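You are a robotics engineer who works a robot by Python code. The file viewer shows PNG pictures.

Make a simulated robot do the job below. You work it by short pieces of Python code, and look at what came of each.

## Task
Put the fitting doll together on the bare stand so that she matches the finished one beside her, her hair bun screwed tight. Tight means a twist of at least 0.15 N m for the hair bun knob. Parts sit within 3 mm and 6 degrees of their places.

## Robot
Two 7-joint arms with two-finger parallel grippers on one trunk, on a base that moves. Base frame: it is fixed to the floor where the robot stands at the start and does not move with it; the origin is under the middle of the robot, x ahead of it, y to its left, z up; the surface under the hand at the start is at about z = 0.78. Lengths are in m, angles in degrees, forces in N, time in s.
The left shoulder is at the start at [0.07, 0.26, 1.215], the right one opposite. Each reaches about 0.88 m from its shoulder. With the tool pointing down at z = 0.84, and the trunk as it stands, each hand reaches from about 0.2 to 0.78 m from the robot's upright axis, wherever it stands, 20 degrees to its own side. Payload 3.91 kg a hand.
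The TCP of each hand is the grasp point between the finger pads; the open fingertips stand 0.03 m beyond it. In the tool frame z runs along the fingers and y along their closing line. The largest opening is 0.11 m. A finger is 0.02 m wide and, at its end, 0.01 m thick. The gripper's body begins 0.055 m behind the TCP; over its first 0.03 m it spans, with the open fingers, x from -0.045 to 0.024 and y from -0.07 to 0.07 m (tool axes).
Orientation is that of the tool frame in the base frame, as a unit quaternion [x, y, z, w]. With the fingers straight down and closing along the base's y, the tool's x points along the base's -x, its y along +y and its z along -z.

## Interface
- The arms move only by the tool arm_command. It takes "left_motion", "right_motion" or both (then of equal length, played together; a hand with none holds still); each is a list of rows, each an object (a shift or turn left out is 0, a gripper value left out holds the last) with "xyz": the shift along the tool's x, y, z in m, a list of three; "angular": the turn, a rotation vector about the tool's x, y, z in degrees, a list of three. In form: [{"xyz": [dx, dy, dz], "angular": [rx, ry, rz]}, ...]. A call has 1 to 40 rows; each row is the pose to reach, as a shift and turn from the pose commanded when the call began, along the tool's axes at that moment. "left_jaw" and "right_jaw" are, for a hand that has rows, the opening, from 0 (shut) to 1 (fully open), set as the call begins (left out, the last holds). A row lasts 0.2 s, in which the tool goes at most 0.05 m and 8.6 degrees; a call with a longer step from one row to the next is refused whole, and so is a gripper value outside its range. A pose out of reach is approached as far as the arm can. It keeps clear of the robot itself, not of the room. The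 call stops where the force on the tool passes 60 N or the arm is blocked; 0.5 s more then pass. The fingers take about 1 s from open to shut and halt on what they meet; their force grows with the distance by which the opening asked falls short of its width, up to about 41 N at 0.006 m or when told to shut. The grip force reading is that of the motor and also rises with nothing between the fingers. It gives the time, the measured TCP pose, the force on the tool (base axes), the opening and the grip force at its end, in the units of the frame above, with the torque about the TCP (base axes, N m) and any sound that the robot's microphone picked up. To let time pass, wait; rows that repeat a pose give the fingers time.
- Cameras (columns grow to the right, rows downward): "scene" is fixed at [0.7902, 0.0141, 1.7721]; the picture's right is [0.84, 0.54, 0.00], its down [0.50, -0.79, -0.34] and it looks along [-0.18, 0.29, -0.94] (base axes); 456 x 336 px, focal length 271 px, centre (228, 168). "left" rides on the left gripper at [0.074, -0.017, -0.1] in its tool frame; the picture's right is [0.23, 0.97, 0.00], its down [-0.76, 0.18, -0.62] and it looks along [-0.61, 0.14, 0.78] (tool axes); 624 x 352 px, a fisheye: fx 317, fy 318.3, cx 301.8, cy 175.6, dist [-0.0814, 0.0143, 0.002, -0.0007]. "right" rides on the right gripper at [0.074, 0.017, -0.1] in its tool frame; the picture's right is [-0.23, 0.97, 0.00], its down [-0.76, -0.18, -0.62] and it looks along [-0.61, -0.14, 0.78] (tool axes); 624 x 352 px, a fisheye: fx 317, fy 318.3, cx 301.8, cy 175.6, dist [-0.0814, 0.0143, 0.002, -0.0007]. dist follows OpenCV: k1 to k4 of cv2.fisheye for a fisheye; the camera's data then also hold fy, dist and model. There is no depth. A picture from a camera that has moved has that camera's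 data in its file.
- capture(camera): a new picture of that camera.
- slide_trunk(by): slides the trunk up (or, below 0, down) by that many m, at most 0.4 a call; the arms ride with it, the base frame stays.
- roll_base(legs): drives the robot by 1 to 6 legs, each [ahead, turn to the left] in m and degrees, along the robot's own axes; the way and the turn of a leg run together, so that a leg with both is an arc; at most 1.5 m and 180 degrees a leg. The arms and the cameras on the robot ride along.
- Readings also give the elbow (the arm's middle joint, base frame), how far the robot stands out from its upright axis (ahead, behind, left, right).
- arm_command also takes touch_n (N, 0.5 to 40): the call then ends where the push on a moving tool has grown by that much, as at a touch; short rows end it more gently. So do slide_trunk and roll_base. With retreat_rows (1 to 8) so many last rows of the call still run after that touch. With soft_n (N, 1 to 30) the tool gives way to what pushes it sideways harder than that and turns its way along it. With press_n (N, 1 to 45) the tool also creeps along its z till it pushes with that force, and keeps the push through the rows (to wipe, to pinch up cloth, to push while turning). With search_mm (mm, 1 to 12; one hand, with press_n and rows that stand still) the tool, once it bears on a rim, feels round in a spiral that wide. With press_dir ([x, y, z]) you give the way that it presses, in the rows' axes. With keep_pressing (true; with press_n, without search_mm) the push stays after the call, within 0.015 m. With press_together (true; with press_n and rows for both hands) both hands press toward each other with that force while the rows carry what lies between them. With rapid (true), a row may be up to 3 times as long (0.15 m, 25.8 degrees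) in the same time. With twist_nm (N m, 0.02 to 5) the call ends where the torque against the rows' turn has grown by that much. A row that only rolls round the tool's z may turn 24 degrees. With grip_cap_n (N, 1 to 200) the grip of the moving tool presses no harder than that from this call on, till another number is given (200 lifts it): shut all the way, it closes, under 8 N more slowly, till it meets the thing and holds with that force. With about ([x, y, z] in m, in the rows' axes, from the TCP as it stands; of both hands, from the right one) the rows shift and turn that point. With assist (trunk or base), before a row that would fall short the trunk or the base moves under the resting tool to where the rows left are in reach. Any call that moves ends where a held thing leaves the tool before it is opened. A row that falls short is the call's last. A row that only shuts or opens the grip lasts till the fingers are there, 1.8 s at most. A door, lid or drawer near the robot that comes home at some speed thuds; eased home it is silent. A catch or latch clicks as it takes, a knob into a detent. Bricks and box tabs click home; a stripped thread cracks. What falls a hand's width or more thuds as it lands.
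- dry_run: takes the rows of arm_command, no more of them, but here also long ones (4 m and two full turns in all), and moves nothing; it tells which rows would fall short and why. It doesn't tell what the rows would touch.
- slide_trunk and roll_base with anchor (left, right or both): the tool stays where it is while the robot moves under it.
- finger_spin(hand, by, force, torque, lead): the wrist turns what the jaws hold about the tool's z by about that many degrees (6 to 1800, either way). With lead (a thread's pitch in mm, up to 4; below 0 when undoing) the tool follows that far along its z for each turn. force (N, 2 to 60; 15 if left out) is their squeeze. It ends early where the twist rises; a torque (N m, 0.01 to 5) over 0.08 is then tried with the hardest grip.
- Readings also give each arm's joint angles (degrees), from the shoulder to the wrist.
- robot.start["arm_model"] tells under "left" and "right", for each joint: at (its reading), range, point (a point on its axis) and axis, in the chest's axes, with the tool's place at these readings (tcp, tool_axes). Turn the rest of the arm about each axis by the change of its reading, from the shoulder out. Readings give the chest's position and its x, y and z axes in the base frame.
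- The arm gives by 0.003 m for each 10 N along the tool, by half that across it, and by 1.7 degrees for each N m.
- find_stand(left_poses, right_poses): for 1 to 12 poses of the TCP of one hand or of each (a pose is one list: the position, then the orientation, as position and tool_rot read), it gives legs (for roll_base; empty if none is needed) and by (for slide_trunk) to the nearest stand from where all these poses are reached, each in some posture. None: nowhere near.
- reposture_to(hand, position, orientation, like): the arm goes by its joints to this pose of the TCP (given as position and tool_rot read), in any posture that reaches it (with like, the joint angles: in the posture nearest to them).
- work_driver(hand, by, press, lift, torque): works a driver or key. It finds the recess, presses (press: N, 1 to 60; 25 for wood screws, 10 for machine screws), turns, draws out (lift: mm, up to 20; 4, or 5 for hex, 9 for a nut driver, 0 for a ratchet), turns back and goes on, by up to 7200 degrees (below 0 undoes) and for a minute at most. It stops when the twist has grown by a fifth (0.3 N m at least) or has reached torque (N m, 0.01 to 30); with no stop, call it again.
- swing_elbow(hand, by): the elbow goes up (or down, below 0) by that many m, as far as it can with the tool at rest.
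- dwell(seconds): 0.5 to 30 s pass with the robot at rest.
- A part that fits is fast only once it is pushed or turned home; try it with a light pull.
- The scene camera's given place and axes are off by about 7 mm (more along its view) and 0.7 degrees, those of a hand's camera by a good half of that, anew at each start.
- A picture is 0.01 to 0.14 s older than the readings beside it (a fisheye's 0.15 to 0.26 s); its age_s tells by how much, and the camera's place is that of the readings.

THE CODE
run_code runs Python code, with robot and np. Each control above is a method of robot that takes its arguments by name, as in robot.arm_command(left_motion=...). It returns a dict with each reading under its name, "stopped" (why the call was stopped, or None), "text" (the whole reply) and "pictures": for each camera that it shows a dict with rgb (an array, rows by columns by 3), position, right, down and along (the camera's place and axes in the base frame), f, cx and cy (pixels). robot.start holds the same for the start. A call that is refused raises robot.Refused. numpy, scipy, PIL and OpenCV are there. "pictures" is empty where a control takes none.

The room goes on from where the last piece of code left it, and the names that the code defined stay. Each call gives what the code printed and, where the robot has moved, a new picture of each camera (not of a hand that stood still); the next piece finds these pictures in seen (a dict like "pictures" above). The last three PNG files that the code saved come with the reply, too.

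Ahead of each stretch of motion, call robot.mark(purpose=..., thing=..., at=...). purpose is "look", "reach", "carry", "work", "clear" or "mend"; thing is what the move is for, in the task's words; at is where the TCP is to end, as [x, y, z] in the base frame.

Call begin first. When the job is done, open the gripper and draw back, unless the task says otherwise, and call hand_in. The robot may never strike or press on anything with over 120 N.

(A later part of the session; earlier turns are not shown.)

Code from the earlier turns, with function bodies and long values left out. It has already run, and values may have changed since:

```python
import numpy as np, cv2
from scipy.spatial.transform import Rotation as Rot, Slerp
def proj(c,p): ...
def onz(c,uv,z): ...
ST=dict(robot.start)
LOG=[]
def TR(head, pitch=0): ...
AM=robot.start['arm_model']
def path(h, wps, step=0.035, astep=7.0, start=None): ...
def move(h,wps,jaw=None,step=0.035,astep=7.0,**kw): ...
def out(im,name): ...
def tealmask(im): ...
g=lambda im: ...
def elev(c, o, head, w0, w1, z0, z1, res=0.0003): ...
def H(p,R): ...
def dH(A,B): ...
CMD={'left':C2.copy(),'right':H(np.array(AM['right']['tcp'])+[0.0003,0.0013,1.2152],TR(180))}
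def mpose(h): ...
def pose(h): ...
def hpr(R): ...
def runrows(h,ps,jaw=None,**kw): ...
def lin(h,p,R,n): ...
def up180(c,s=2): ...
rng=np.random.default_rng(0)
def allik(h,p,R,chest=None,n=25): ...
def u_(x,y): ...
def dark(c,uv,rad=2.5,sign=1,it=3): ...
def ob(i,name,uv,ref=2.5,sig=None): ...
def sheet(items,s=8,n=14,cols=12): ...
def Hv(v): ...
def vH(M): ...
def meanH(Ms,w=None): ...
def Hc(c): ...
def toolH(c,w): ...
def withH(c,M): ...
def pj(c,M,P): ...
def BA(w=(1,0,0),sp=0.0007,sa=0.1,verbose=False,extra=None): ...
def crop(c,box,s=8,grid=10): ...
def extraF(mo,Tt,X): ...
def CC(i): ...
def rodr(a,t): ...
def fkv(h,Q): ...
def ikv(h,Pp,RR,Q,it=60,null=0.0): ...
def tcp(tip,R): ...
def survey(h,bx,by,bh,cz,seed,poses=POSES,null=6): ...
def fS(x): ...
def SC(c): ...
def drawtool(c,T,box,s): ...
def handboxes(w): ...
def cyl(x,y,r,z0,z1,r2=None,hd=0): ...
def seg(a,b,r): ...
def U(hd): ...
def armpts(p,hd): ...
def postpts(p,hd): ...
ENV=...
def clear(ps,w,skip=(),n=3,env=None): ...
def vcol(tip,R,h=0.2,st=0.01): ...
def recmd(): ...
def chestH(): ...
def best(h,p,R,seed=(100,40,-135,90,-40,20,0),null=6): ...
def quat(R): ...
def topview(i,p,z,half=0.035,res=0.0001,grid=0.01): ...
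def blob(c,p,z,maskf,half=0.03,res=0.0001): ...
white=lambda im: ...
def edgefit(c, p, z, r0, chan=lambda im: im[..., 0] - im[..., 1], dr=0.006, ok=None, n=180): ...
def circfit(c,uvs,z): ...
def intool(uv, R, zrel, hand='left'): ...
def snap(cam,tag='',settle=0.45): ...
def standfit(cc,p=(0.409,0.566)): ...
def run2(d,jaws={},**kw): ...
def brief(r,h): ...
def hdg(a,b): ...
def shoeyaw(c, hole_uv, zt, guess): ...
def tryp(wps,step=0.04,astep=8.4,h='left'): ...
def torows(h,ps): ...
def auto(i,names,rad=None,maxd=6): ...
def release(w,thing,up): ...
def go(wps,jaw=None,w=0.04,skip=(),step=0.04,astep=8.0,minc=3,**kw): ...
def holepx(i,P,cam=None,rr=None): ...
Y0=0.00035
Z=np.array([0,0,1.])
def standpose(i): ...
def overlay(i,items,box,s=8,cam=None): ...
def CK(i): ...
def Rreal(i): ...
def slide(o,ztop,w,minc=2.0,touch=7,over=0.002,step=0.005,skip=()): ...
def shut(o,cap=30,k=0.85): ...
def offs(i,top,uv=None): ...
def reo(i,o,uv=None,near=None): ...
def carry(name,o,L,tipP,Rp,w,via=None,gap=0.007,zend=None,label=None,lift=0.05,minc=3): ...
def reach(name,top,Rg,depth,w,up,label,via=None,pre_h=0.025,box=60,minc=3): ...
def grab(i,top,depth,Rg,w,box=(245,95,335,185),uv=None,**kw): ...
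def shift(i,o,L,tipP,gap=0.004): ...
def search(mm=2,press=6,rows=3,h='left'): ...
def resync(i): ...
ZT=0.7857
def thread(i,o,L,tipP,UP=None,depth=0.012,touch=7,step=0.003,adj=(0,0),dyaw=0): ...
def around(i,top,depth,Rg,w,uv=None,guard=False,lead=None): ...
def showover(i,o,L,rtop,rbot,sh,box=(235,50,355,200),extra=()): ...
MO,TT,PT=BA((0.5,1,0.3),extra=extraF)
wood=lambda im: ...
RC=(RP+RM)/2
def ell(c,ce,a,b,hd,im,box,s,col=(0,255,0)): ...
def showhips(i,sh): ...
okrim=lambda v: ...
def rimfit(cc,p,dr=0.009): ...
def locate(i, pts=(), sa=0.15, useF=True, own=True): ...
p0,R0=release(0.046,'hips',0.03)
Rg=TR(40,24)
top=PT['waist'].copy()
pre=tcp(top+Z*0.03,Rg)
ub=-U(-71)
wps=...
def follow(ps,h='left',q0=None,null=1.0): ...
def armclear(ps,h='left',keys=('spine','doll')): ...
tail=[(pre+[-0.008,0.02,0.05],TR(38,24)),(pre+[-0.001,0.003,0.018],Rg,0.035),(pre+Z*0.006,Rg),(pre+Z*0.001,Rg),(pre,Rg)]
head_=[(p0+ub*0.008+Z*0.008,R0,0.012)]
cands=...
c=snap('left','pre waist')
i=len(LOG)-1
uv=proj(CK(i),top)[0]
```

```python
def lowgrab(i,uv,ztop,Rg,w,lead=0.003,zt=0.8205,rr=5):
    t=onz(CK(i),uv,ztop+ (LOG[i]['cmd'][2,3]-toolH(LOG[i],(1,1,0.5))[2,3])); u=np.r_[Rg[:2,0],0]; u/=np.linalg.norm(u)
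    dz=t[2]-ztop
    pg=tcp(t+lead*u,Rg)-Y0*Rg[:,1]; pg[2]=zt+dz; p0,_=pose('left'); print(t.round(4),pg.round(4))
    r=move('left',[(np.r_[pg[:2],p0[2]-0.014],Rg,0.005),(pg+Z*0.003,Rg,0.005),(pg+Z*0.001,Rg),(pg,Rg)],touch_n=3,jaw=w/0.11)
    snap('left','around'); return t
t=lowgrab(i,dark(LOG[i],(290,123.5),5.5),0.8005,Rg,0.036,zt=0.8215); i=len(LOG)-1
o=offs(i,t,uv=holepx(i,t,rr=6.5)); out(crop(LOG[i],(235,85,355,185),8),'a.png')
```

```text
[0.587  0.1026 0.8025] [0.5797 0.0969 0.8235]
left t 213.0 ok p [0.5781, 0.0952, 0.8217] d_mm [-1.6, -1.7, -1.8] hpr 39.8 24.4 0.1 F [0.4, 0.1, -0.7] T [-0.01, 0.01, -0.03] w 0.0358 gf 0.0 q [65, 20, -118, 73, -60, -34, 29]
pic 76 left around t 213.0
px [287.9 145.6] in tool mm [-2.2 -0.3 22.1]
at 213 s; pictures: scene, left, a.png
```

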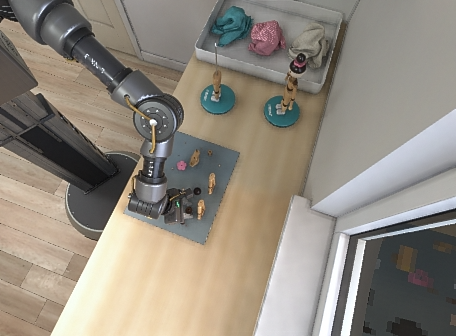

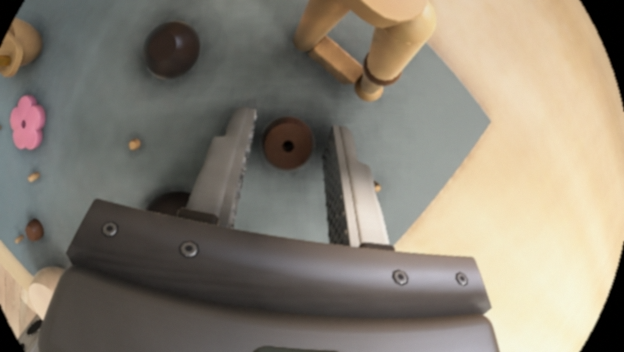

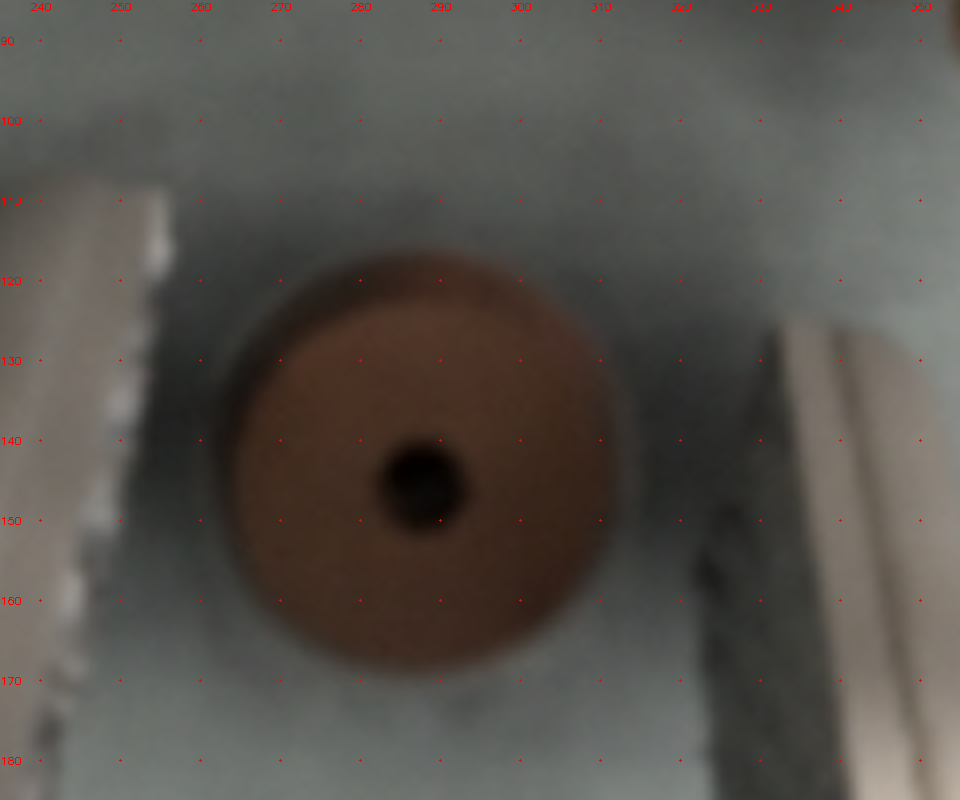

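```python
p,R=pose('left'); q=p+R[:,1]*(o[1]-Y0)*0.9-0.0018*U(40)
r=runrows('left',[(q,R)]*3,jaw=0,grip_cap_n=30); c=snap('left','gripped'); j=len(LOG)-1; UP=Rreal(j).T@Z
out(np.clip(np.hstack([crop(LOG[j-1],(245,95,335,185),7),crop(LOG[j],(245,95,335,185),7)])*1.8,0,255).astype(np.uint8),'b.png')
o=offs(j,t,uv=dark(LOG[j],(290.3,142.5),6.5))
ST_=np.r_[RC[:2],1.0955]
p0,R0=pose('left')
for hd in(40,70,109):
    Rp=TR(hd,24); pt=ST_+Z*(0.0145+0.006)-Rp@o
    wps=[(p0+Z*0.012,R0,0.012),(p0+Z*0.10,R0),(np.array([0.50,0.30,1.06]),TR((40+hd)/2,24)),(pt-0.06*U(hd)+Z*0.012,Rp),(pt,Rp),(pt-Z*0.15,Rp)]
    ps,ok=tryp(wps,0.04,8); print(hd,follow(ps)[[-5,-3,-1]].round().tolist())
```

```text
left t 213.7 ok p [0.5771, 0.0971, 0.8216] d_mm [-0.9, 0.9, -1.9] hpr 39.8 24.4 0.1 F [0.6, 1.0, -0.4] T [0.0, 0.04, -0.04] w 0.026 gf 27.0 q [65, 20, -118, 73, -60, -34, 29]
pic 77 left gripped t 213.7
px [289.2 144.2] in tool mm [-1.5  0.1 22.4]
24 left hand would fall short: row 14, 15, 16, 17, 18, 19, 20, 21, 22, 23, 24 (row 14: joint 4, 5 at its end (1 is at the shoulder); short by 0.032 m and 0.0 degrees; another posture of the arm reaches t
40 [[117.0, 122.0, -99.0, 128.0, -100.0, -25.0, -25.0], [120.0, 127.0, -115.0, 122.0, -85.0, -35.0, -36.0], [126.0, 132.0, -130.0, 114.0, -69.0, -42.0, -51.0]]
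24 left hand would fall short: row 14, 15, 16, 17, 18, 19, 20, 21, 22, 23 (row 14: joint 3, 5 at its end (1 is at the shoulder); short by 0.014 m and 1.0 degrees; another posture of the arm reaches the l
70 [[123.0, 112.0, -110.0, 127.0, -114.0, -25.0, 20.0], [121.0, 114.0, -125.0, 121.0, -97.0, -37.0, 14.0], [124.0, 115.0, -142.0, 113.0, -78.0, -44.0, 3.0]]
23 left hand would fall short: row 14, 15, 16, 17, 18, 19, 20, 21, 22, 23 (row 14: joint 3, 5 at its end (1 is at the shoulder); short by 0.015 m and 2.0 degrees; another posture of the arm reaches the l
109 [[122.0, 101.0, -117.0, 116.0, -117.0, -16.0, 59.0], [116.0, 99.0, -130.0, 111.0, -98.0, -23.0, 57.0], [107.0, 91.0, -145.0, 105.0, -73.0, -24.0, 56.0]]
at 214 s; pictures: scene, left, b.png
```

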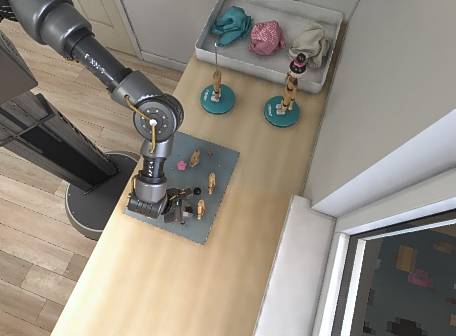

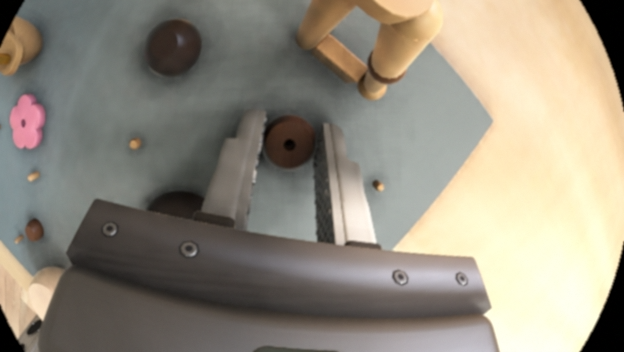

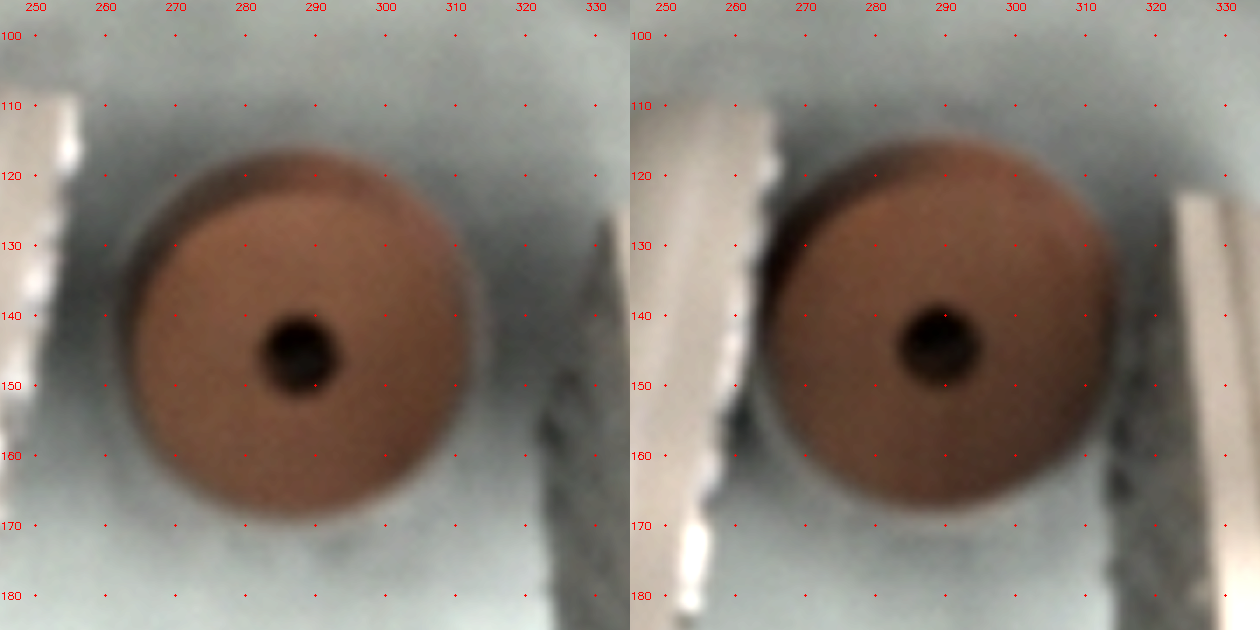

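```python
def tryq(wps,step=0.04,astep=8.0):
    ps=path('left',wps,step,astep); t=robot.dry_run(left_motion=torows('left',ps))['text']; return 'OK %d'%len(ps) if 'every row' in t else t[28:150]
for hd in(-71,-40,-10,15,140):
    Rp=TR(hd,24); pt=ST_+Z*(0.0145+0.006)-Rp@o
    for nm,mid in(('straight',[(np.array([0.49,0.32,1.10]),TR((40+hd)/2,24)),(pt+[0.02,-0.06,0.015],Rp)]),('high',[(np.array([0.56,0.20,1.15]),TR(hd,24)),(pt+[0.06,-0.06,0.015],Rp)])):
        print(hd,nm,tryq([(p0+Z*0.012,R0,0.012),(p0+Z*0.10,R0)]+mid+[(pt,Rp),(pt-Z*0.15,Rp)]))
def swivel(h,p,R,bx,by,bh,cz,n=150):
    Rb=Rot.from_euler('z',bh,degrees=True).as_matrix(); rg=np.array(AM[h]['range'])
    Q0=rg[:,0]+rng.random((n,7))*(rg[:,1]-rg[:,0])
    Q,err,mg,el=ikv(h,np.tile(Rb.T@(p-[bx,by,cz]),(n,1)),np.tile(Rb.T@R,(n,1,1)),Q0,it=40)
    Q=(Q+180)%360-180; mg=np.minimum(Q-rg[:,0],rg[:,1]-Q).min(1); k=(err<0.002)&(mg>0); return Q[k],mg[k],el[k]
for bh in(-20,0,15):
  for hd,pt_ in((109,12),(40,24),(-71,12),(0,0)):
    Q,mg,el=swivel('left',np.r_[RC[:2],1.15],TR(hd,pt_),0,0,bh,1.425,500)
    s=[]
    for nm,k in(('B',(Q[:,0]>20)&(Q[:,2]<0)),('A',(Q[:,0]<=20))):
        if k.any(): b=np.argmax(mg*k); s.append((nm,int(mg[b]),Q[b].round().astype(int).tolist()))
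    print(bh,hd,pt_,s)
```

```text
-71 straight OK 25
-71 high OK 34
-40 straight OK 24
-40 high OK 30
-10 straight OK 24
-10 high OK 27
15 straight row 14, 15, 16, 17, 18, 19, 20, 21, 22, 23, 24 (row 14: joint 3, 4, 5 at its end (1 is at the shoulder); short by 0.013 m 
15 high row 16, 17, 18, 19, 20, 21, 22, 23, 24, 25, 26 (row 16: joint 3, 5 at its end (1 is at the shoulder); short by 0.03 m and 
140 straight row 15, 16, 17, 18, 19, 20, 21, 22, 23, 24, 25 (row 15: joint 3, 5 at its end (1 is at the shoulder); short by 0.02 m and 
140 high row 22, 23, 24, 25, 26, 27, 28, 29, 30, 31, 32 (row 22: joint 3, 5 at its end (1 is at the shoulder); short by 0.021 m and
-20 109 12 [('B', 24, [21, 114, -56, 115, -60, 0, 50]), ('A', 28, [13, 116, -54, 115, -54, 1, 51])]
-20 40 24 [('B', 18, [77, 120, -92, 126, -65, -24, -27]), ('A', 17, [20, 123, -76, 127, -22, -22, -23])]
-20 -71 12 [('B', 28, [35, 118, -76, 106, -41, 22, -143]), ('A', 26, [19, 121, -73, 107, -27, 25, -139])]
-20 0 0 [('B', 30, [33, 116, -68, 111, -53, 10, -67]), ('A', 28, [19, 119, -65, 111, -42, 12, -65])]
0 109 12 [('B', 5, [123, 66, -141, 104, -77, 0, 52]), ('A', 20, [-46, 126, 11, 107, -56, 6, 58])]
0 40 24 [('B', 11, [124, 82, -135, 120, -72, -25, -16]), ('A', 23, [-35, 105, 15, 121, -60, -23, -14])]
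0 -71 12 [('B', 12, [124, 80, -134, 97, -71, 14, -144]), ('A', 31, [-34, 112, 6, 100, -49, 22, -137])]
0 0 0 [('B', 7, [125, 73, -139, 101, -73, 6, -65]), ('A', 26, [-39, 120, 6, 104, -49, 14, -58])]
15 109 12 [('B', 13, [111, 41, -134, 91, -70, 8, 51]), ('A', 2, [-64, 144, 34, 93, -60, 12, 54])]
15 40 24 [('B', 21, [109, 55, -126, 109, -62, -19, -14]), ('A', 9, [-57, 136, 25, 111, -41, -14, -8])]
15 -71 12 [('B', 21, [107, 53, -125, 86, -62, 22, -142]), ('A', 8, [-58, 139, 17, 91, -29, 31, -127])]
15 0 0 [('B', 16, [109, 48, -127, 89, -68, 13, -66]), ('A', 6, [-60, 141, 26, 92, -46, 21, -57])]
at 214 s; pictures: scene
```

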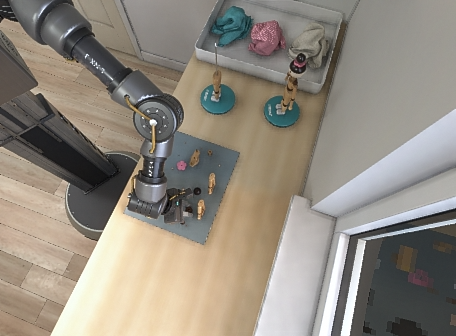

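```python
ENV.pop('waist',None); hd=-40; Rp=TR(hd,24); Lw=0.0148; pt=ST_+Z*(Lw+0.006)-Rp@o; pv=pt+0.027*U(hd)+Z*0.006
robot.mark(purpose='carry',thing='waist',at=(pt-Z*0.15).tolist())
r=go([(p0+Z*0.012,R0,0.012),(p0+Z*0.10,R0),(np.array([0.50,0.32,1.10]),TR(0,24)),(pv+[0.015,-0.045,0.01],TR(-37,24)),(pv+[0.005,-0.012,0.003],Rp),(pv+[0.001,-0.002,0],Rp),(pv,Rp),(pv,Rp)],w=0.026)
c=snap('left','near spine'); i=len(LOG)-1; T=locate(i); sh=CMD['left'][:3,3]-T[:3,3]
box=(230,90,350,240); out(overlay(i,[(ST_+sh,0.002,(255,0,255)),(ST_+sh-Z*0.157,0.0024,(0,255,255))],box,7),'a.png')
```

```text
22 every row is in reach
[('armA', 'finger', 19.3), ('spine', 'finger', 27.6), ('postA', 'finger', 34.4)]
left t 218.4 ok p [0.423, 0.5542, 1.142] d_mm [-0.8, 0.5, -1.3] hpr -40.1 23.9 -0.5 F [-0.3, 0.9, -0.1] T [0.01, -0.02, -0.01] w 0.026 gf 27.0 q [86, 123, -90, 108, -66, 14, -122]
pic 78 left near spine t 218.4
locate: tool - cmd mm [ 2.6  0.  -2.4] rot [-0.02  0.44  0.22] sd [1.3 0.9 0.4] n 107 100 pt res []
at 218 s; pictures: scene, left, a.png
```

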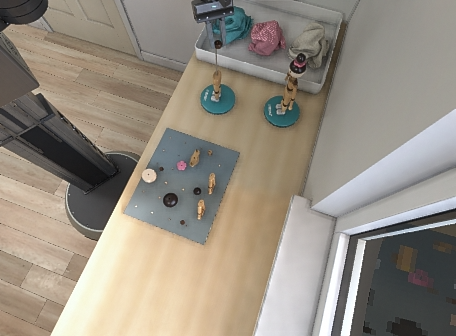

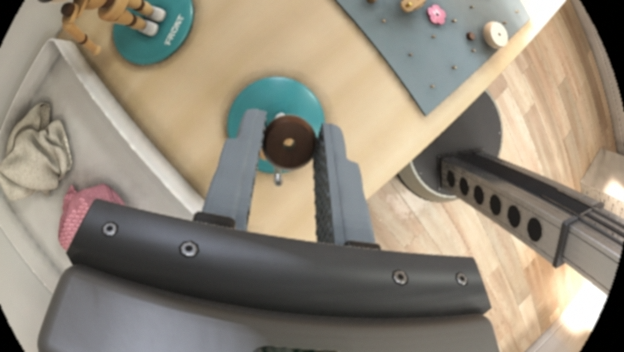

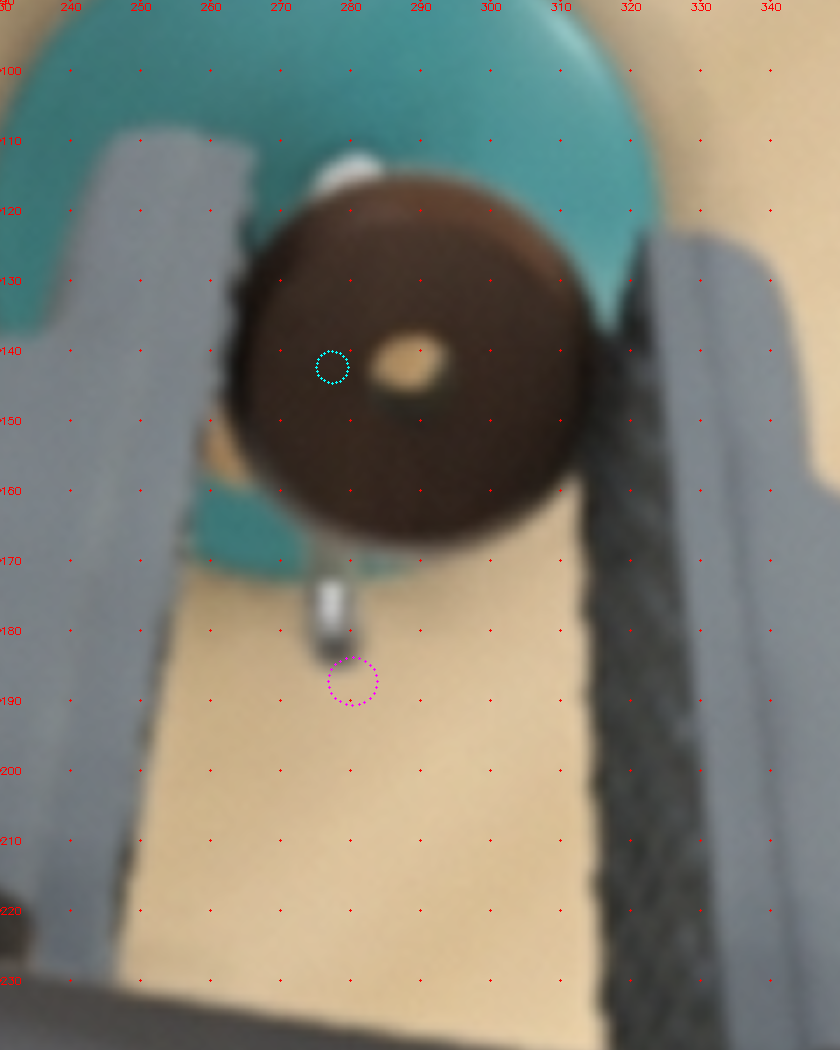

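```python
tipc=onz(CK(i),(278.2,182.3),1.0955+0.002); print(tipc)
o=reo(i,o,uv=(289.0,144.0))
i=shift(i,o,Lw,tipc,gap=0.006)
def showsp(i,o,L,tipc,rtop=0.01,box=(245,100,335,190),gain=1.6):
    p,R=pose('left'); t=p+Rreal(i)@o
    im=overlay(i,[(t,0.0026,(0,255,0)),(t-Z*L,0.0026,(255,255,0)),(tipc,0.002,(255,0,255))],box,8); im2=crop(LOG[i],box,8)
    out(np.clip(np.hstack([im,im2])*gain,0,255).astype(np.uint8),'a.png')
showsp(i,o,Lw,tipc)
```

```text
[0.4095068  0.56561422 1.0975    ]
px [289. 144.] in tool mm [-1.4  0.  22.4]
shift mm [-20.4  16.9 -10. ]
left t 220.2 ok p [0.4027, 0.571, 1.1379] d_mm [-0.7, 0.4, -1.4] hpr -40.1 24.1 -0.4 F [0.3, -0.6, -0.6] T [0.0, 0.03, -0.02] w 0.026 gf 27.4 q [86, 126, -91, 107, -65, 16, -126]
pic 79 left shifted t 220.2
at 220 s; pictures: scene, left, a.png
```

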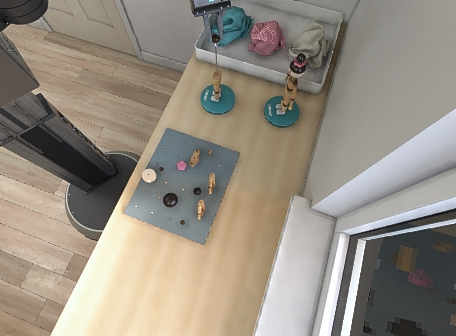

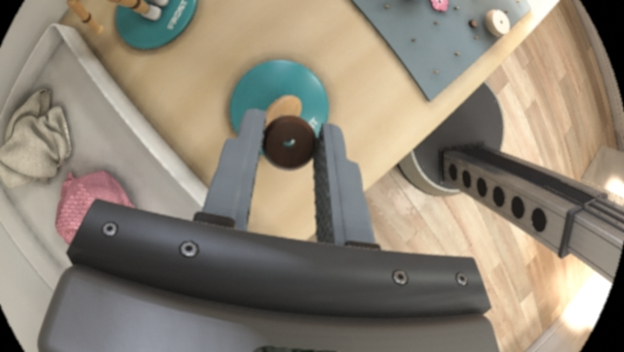

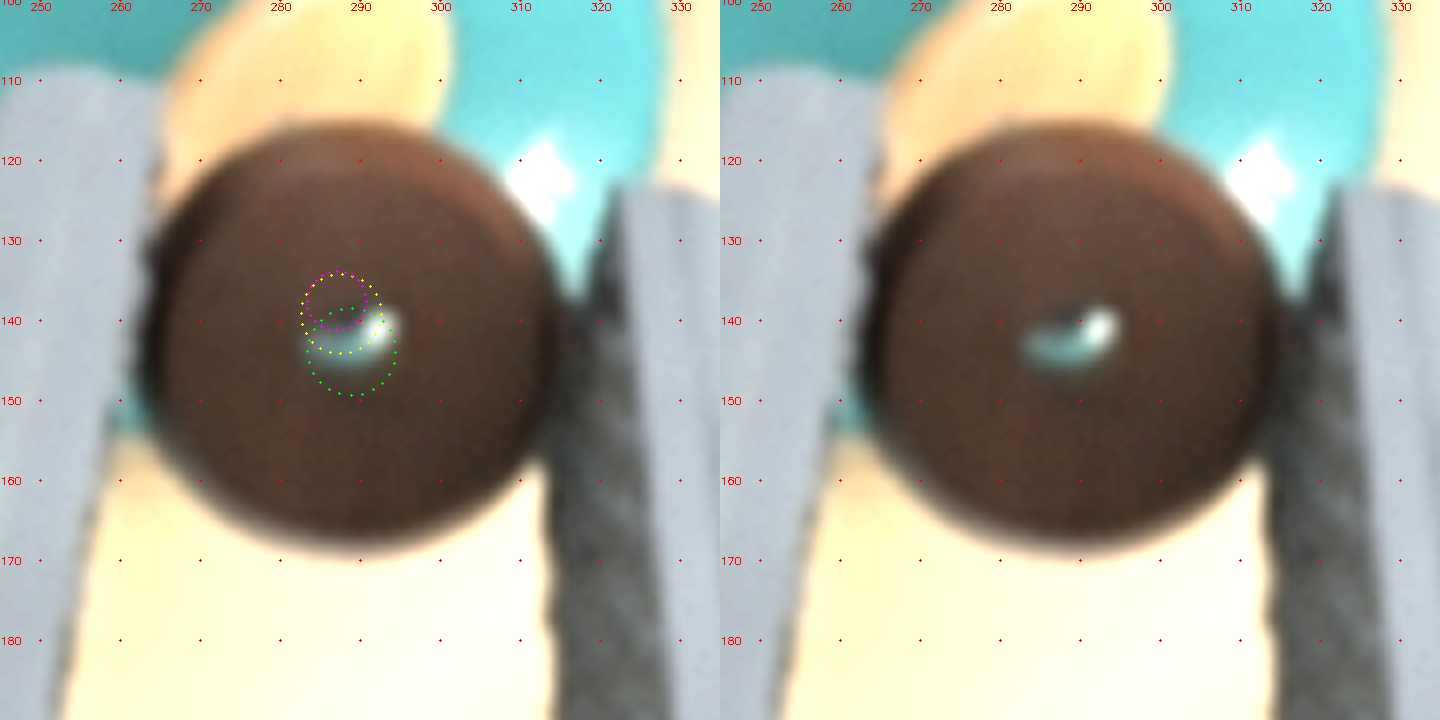

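```python
r=thread(i,o,Lw,tipc,UP,depth=0.02,touch=7)
c=snap('left','waist on'); i=len(LOG)-1; showsp(i,o,Lw,tipc)
```

```text
tilt fix deg 0.43
foot to tip mm [ 0.   0.2 -6. ]
left t 222.6 ok p [0.4037, 0.5695, 1.1122] d_mm [0.2, -1.3, -1.1] hpr -40.1 24.2 0.3 F [-0.3, 0.5, 0.6] T [0.01, 0.0, -0.01] w 0.026 gf 27.0 q [91, 125, -99, 104, -63, 13, -129]
foot below tip mm 21.1
pic 80 left waist on t 222.6
at 223 s; pictures: scene, left, a.png
```

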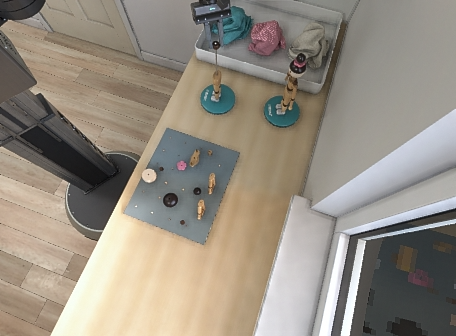

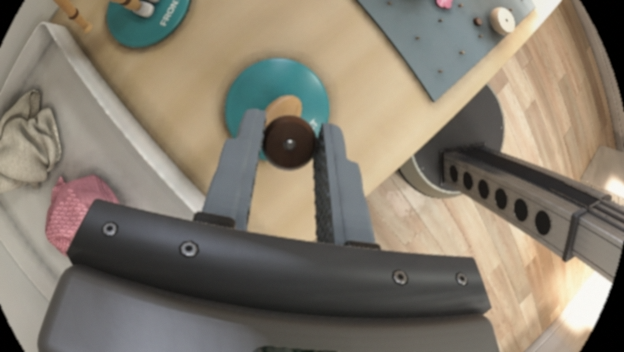

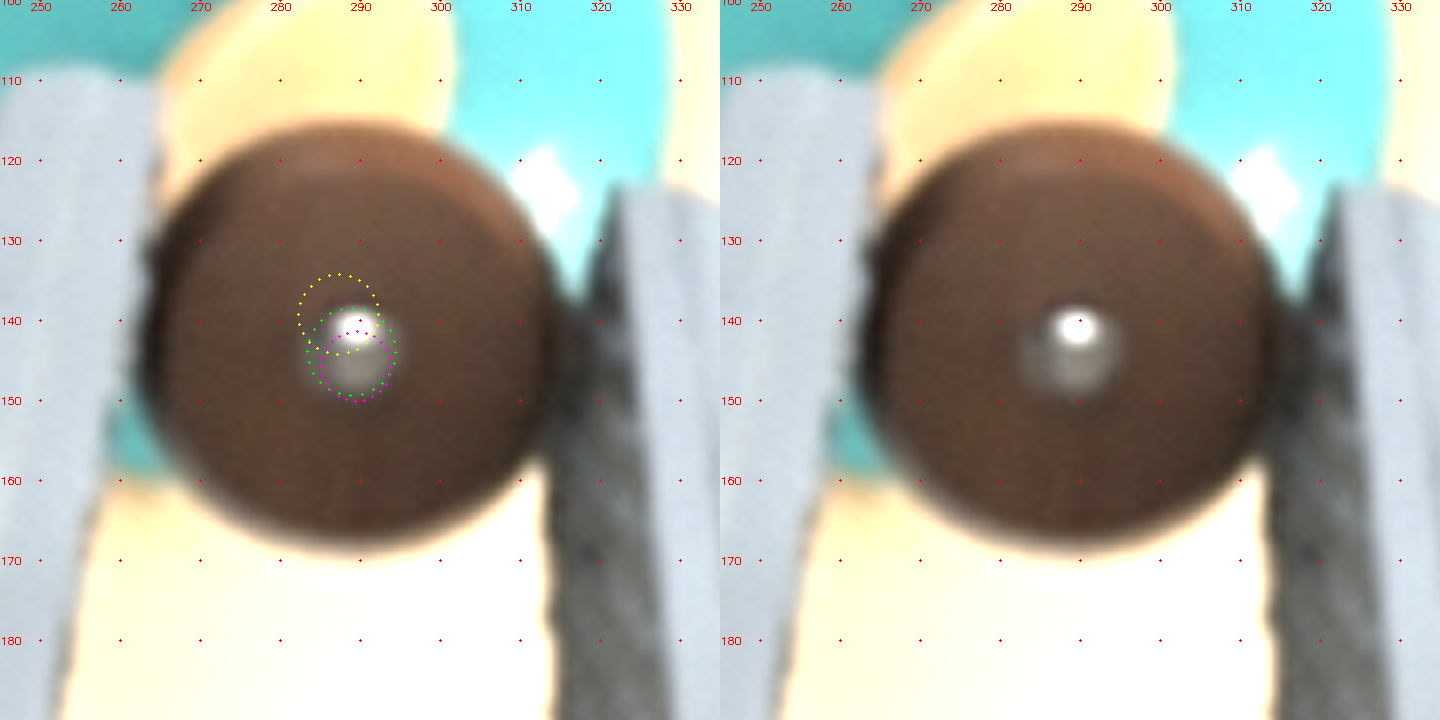

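```python
p,R=pose('left'); ax=(p+Rreal(i)@o); ENV['spine']=cyl(ax[0],ax[1],.0025,.9385,1.097)
print([clear([(p-Z*dz,R)],0.026,('leg','body'),1) for dz in(0.08,0.10,0.12,0.13,0.135)])
r=slide(o,0.9545,0.026,minc=2.5,over=0.0,skip=('body',),touch=6); print('top at',(mpose('left')[0]+Rp@o)[2])
c=snap('left','waist down'); out(crop(c,(200,60,420,340),3),'b.png')
```

```text
[[('spine', 'body', 6.1)], [('spine', 'body', 6.2)], [('spine', 'body', 6.1)], [('spine', 'brk', 3.5)], [('spine', 'brk', -1.1)]]
goes to 0.9825 short of seat mm 7.0
left t 228.4 ok p [0.4034, 0.5708, 0.9815] d_mm [-0.1, 0.0, -1.0] hpr -40.2 24.3 0.5 F [-1.9, -1.9, 0.3] T [-0.07, 0.06, 0.0] w 0.026 gf 27.3 q [103, 120, -130, 94, -45, 10, -136]
top at 0.960461026121247
pic 81 left waist down t 228.4
at 228 s; pictures: scene, left, b.png
```

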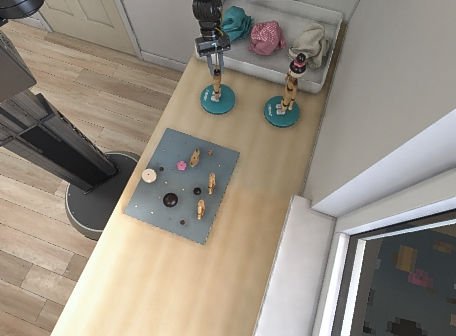

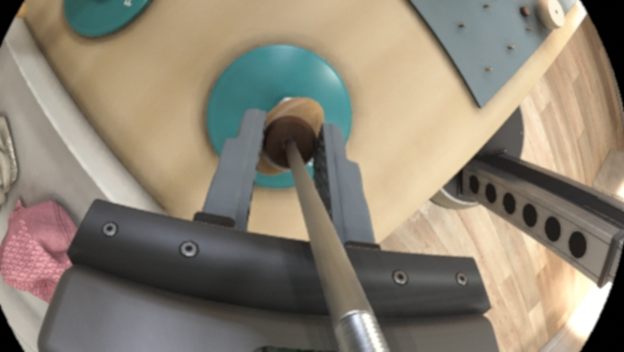

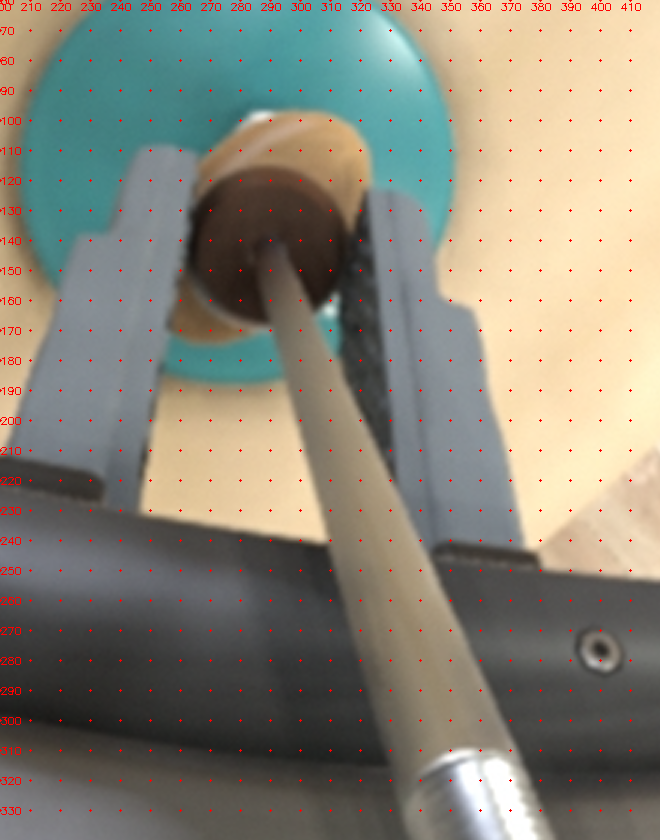

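```python
p0,R0=release(0.044,'waist',0.03)
c=snap('left','released'); out(crop(c,(200,60,420,260),3),'b.png')
ENV['waistOn']=cyl(*RC[:2],.013,.9385,.954)
top=PT['chest'].copy(); Rg=TR(-78.7,24); pre=tcp(top+Z*0.035,Rg); ub=-U(-40)
robot.mark(purpose='reach',thing='chest',at=tcp(top-Z*0.016,Rg).tolist())
wps=[(p0+Z*0.012,R0,0.012),(p0+Z*0.035+ub*0.012,R0),(p0+Z*0.05+ub*0.05,R0),(np.array([0.305,0.56,1.03]),TR(-50,24)),(np.array([0.32,0.46,1.0]),TR(-62,24)),(pre+[-0.035,0.04,0.04],TR(-76,24)),(pre+[-0.004,0.005,0.018],Rg,0.035),(pre+Z*0.006,Rg),(pre+Z*0.001,Rg),(pre,Rg)]
r=go(wps,w=0.044)
c=snap('left','pre chest'); i=len(LOG)-1; uv=proj(CK(i),top)[0]; print(uv); out(crop(c,(uv[0]-80,uv[1]-80,uv[0]+80,uv[1]+80),6),'a.png')
out(topview(i,top,top[2],0.045,0.0001),'c.png')
```

```text
left t 229.4 ok p [0.4041, 0.5714, 0.9818] d_mm [0.6, 0.6, -0.7] hpr -40.2 24.3 0.5 F [0.6, 0.7, 0.2] T [-0.04, -0.02, 0.02] w 0.0439 gf 0.1 q [103, 120, -130, 94, -45, 10, -136]
pic 82 left released t 229.4
20 every row is in reach
[('spine', 'body', 18.1), ('chest', 'finger', 27.5), ('waistOn', 'finger', 33.9)]
left t 233.5 ok p [0.489, 0.2859, 0.8876] d_mm [-2.5, 0.0, -2.3] hpr -78.6 23.9 -0.2 F [0.5, 0.0, -0.1] T [-0.05, -0.01, 0.0] w 0.0439 gf 0.1 q [67, 71, -125, 102, -15, -3, -128]
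pic 83 left pre chest t 233.5
[286.96778219 125.27285794]
at 233 s; pictures: scene, left, b.png, a.png, c.png
```

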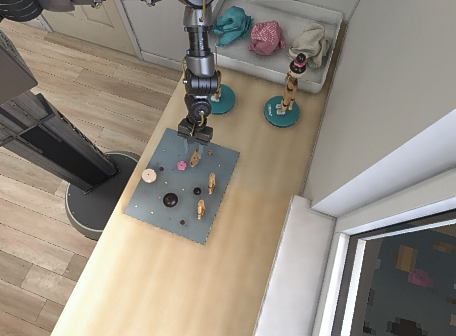

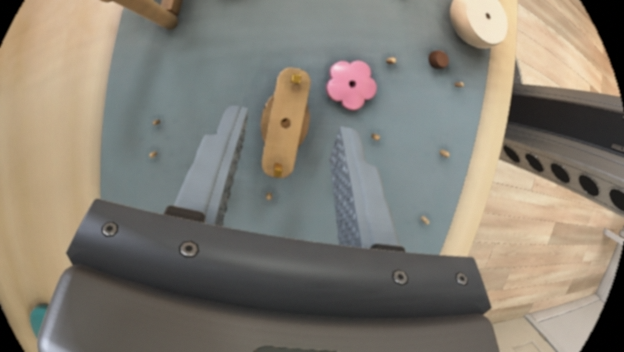

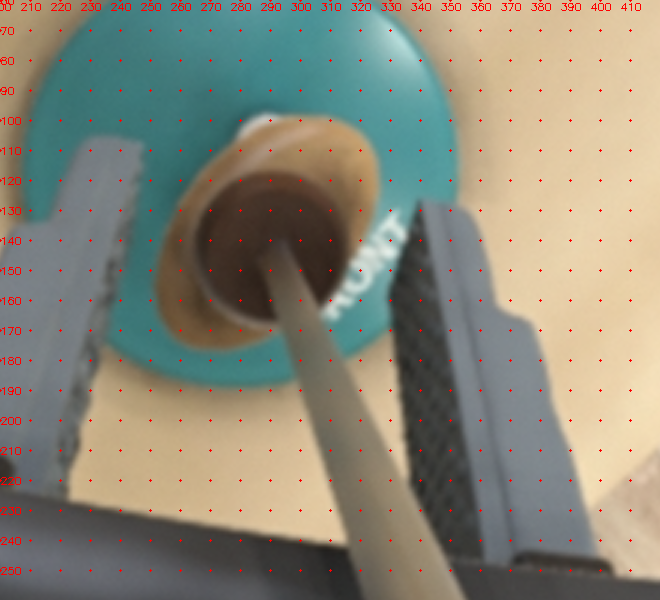

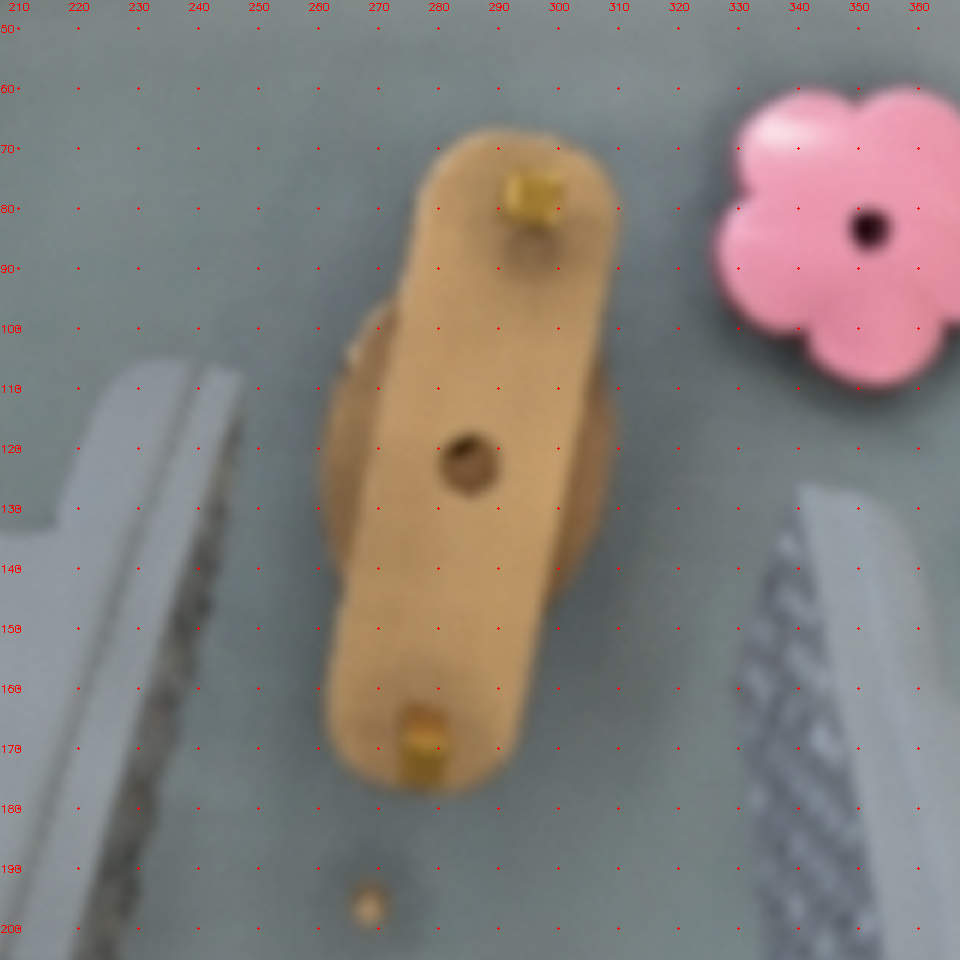

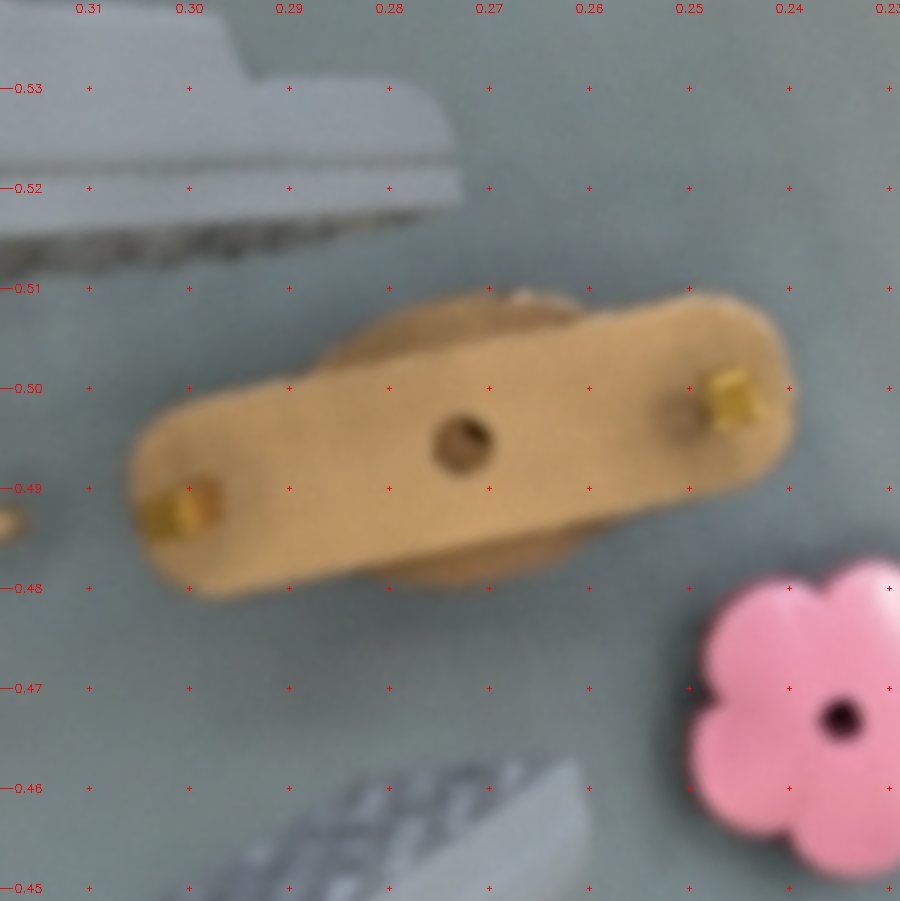

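```python
print(ST['left_elbow'],armclear([pose('left'),(pose('left')[0]-Z*0.06,Rg)]))
dz=CMD['left'][2,3]-toolH(LOG[i],(1,1,0.5))[2,3]; top2=top+Z*dz
t=around(i,top2,0.022,Rg,0.042,uv=(285.2,122.8),lead=0.0045); i=len(LOG)-1
uv=proj(CK(i),t)[0]; out(overlay(i,[(t,0.0029,(0,255,0))],(230,70,360,250),6),'a.png'); print(uv)
```

```text
[0.3964, 0.5039, 1.3225] ({'spine': 94, 'doll': 232}, [57.0, 65.0, -123.0, 91.0, -8.0, 0.0, -129.0])
top seen [285.2 122.8] [0.4955 0.2728 0.8292]
left t 235.4 ok p [0.4941, 0.2796, 0.8328] d_mm [-0.3, -0.8, -1.8] hpr -79.1 23.8 -0.0 F [-0.2, -0.3, 0.3] T [-0.04, 0.0, 0.01] w 0.0419 gf 0.0 q [59, 64, -125, 92, -8, 0, -128]
pic 84 left around t 235.4
[291.48454961 150.58180744]
at 235 s; pictures: scene, left, a.png
```

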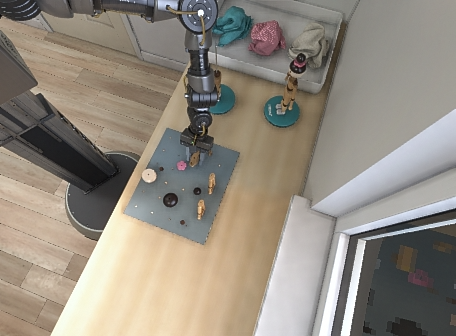

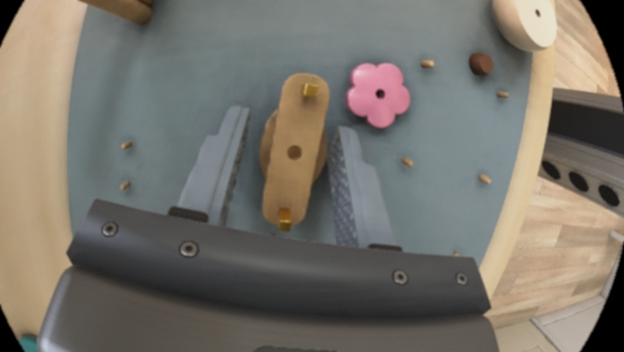

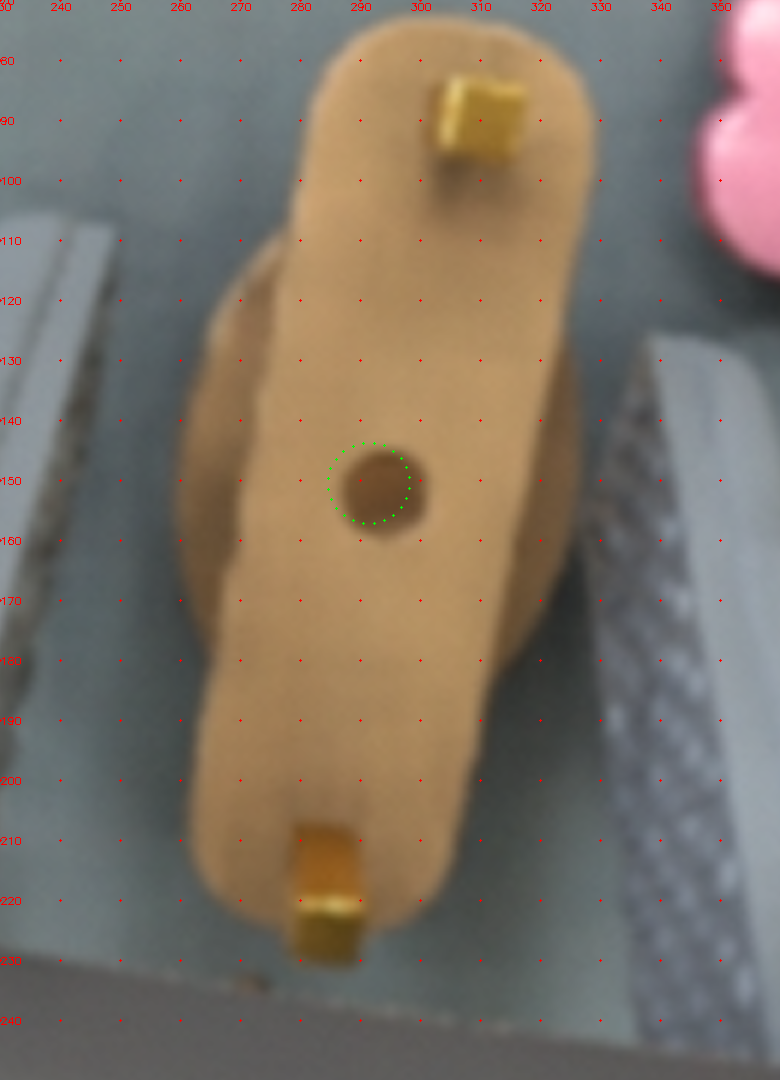

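```python
o=offs(i,t,uv=(294,151.8)); j=shut(o); UP=Rreal(j).T@Z
o=offs(j,t,uv=dark(LOG[j],(291,151.5),8))
out(np.hstack([crop(LOG[j-1],(250,70,340,240),4),overlay(j,[(pose('left')[0]+Rreal(j)@o,0.003,(0,255,0))],(250,70,340,240),4)]),'b.png')
ENV.pop('chest',None); Lc=top[2]-ZT
p0,R0=pose('left'); Rp=TR(-71.1,24); pt=np.array([0.4095,0.5658,1.0975])+Z*(Lc+0.006)-Rp@o; pv=pt+0.042*U(19)+Z*0.003
robot.mark(purpose='carry',thing='chest',at=(pt-Z*0.15).tolist())
wps=[(p0+Z*0.012,R0,0.012),(p0+Z*0.06,R0),(np.array([0.50,0.36,1.08]),TR(-76,24)),(pv+[0.025,-0.05,0.008],Rp),(pv+[0.007,-0.012,0.003],Rp),(pv+[0.001,-0.002,0],Rp),(pv,Rp),(pv,Rp)]
print(tryq(wps+[(pt,Rp),(pt-Z*0.15,Rp)]),armclear(path('left',wps)))
```

```text
px [294.  151.8] in tool mm [4.6 1.5 7.9]
left t 236.8 ok p [0.4931, 0.2796, 0.8333] d_mm [-0.3, -0.6, -1.3] hpr -79.1 23.8 -0.0 F [-0.4, 0.7, 1.0] T [-0.01, -0.01, -0.01] w 0.029 gf 25.1 q [59, 64, -124, 92, -8, 0, -128]
pic 85 left gripped t 236.8
px [291.  152.6] in tool mm [4.  0.3 7.7]
OK 25 ({'spine': 101, 'doll': 222}, [71.0, 111.0, -82.0, 85.0, -74.0, 31.0, -163.0])
at 237 s; pictures: scene, left, b.png
```

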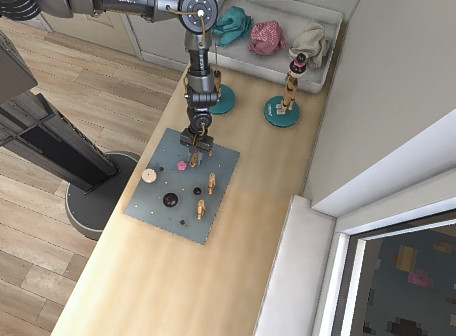

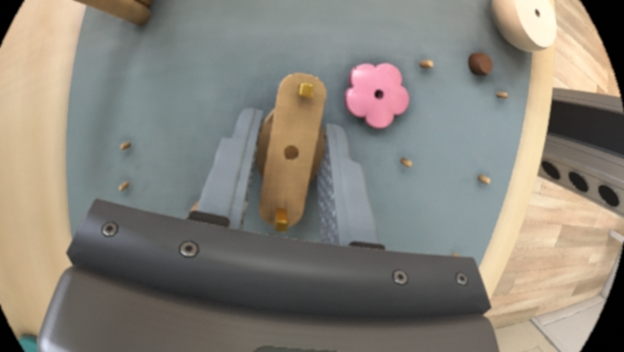

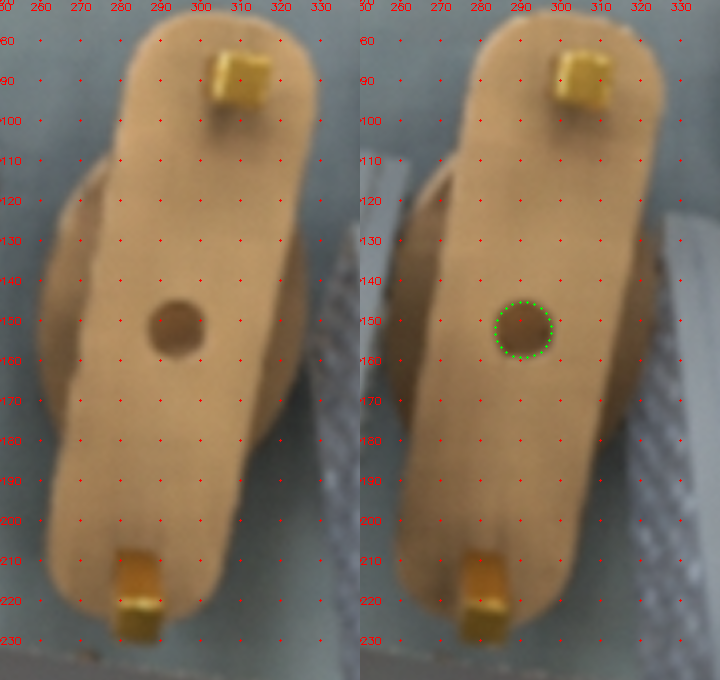

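```python
r=go(wps,w=0.029)
c=snap('left','beside spine'); i=len(LOG)-1
tipg=np.array([0.4095,0.5658,1.0975]); print(proj(CK(i),tipg))
out(overlay(i,[(tipg,0.002,(255,0,255))],(240,60,400,240),6),'a.png')
```

```text
19 every row is in reach
[('spine', 'finger', 29.1), ('flower', 'finger', 49.8), ('neck', 'finger', 53.1)]
left t 240.7 ok p [0.4472, 0.5867, 1.1517] d_mm [-0.1, 0.7, -2.0] hpr -71.1 24.0 -0.2 F [-0.2, 0.6, 0.4] T [0.05, -0.01, 0.03] w 0.029 gf 24.9 q [61, 112, -80, 87, -66, 34, -160]
pic 86 left beside spine t 240.7
[[354.68074203 149.16649213]]
at 241 s; pictures: scene, left, a.png
```

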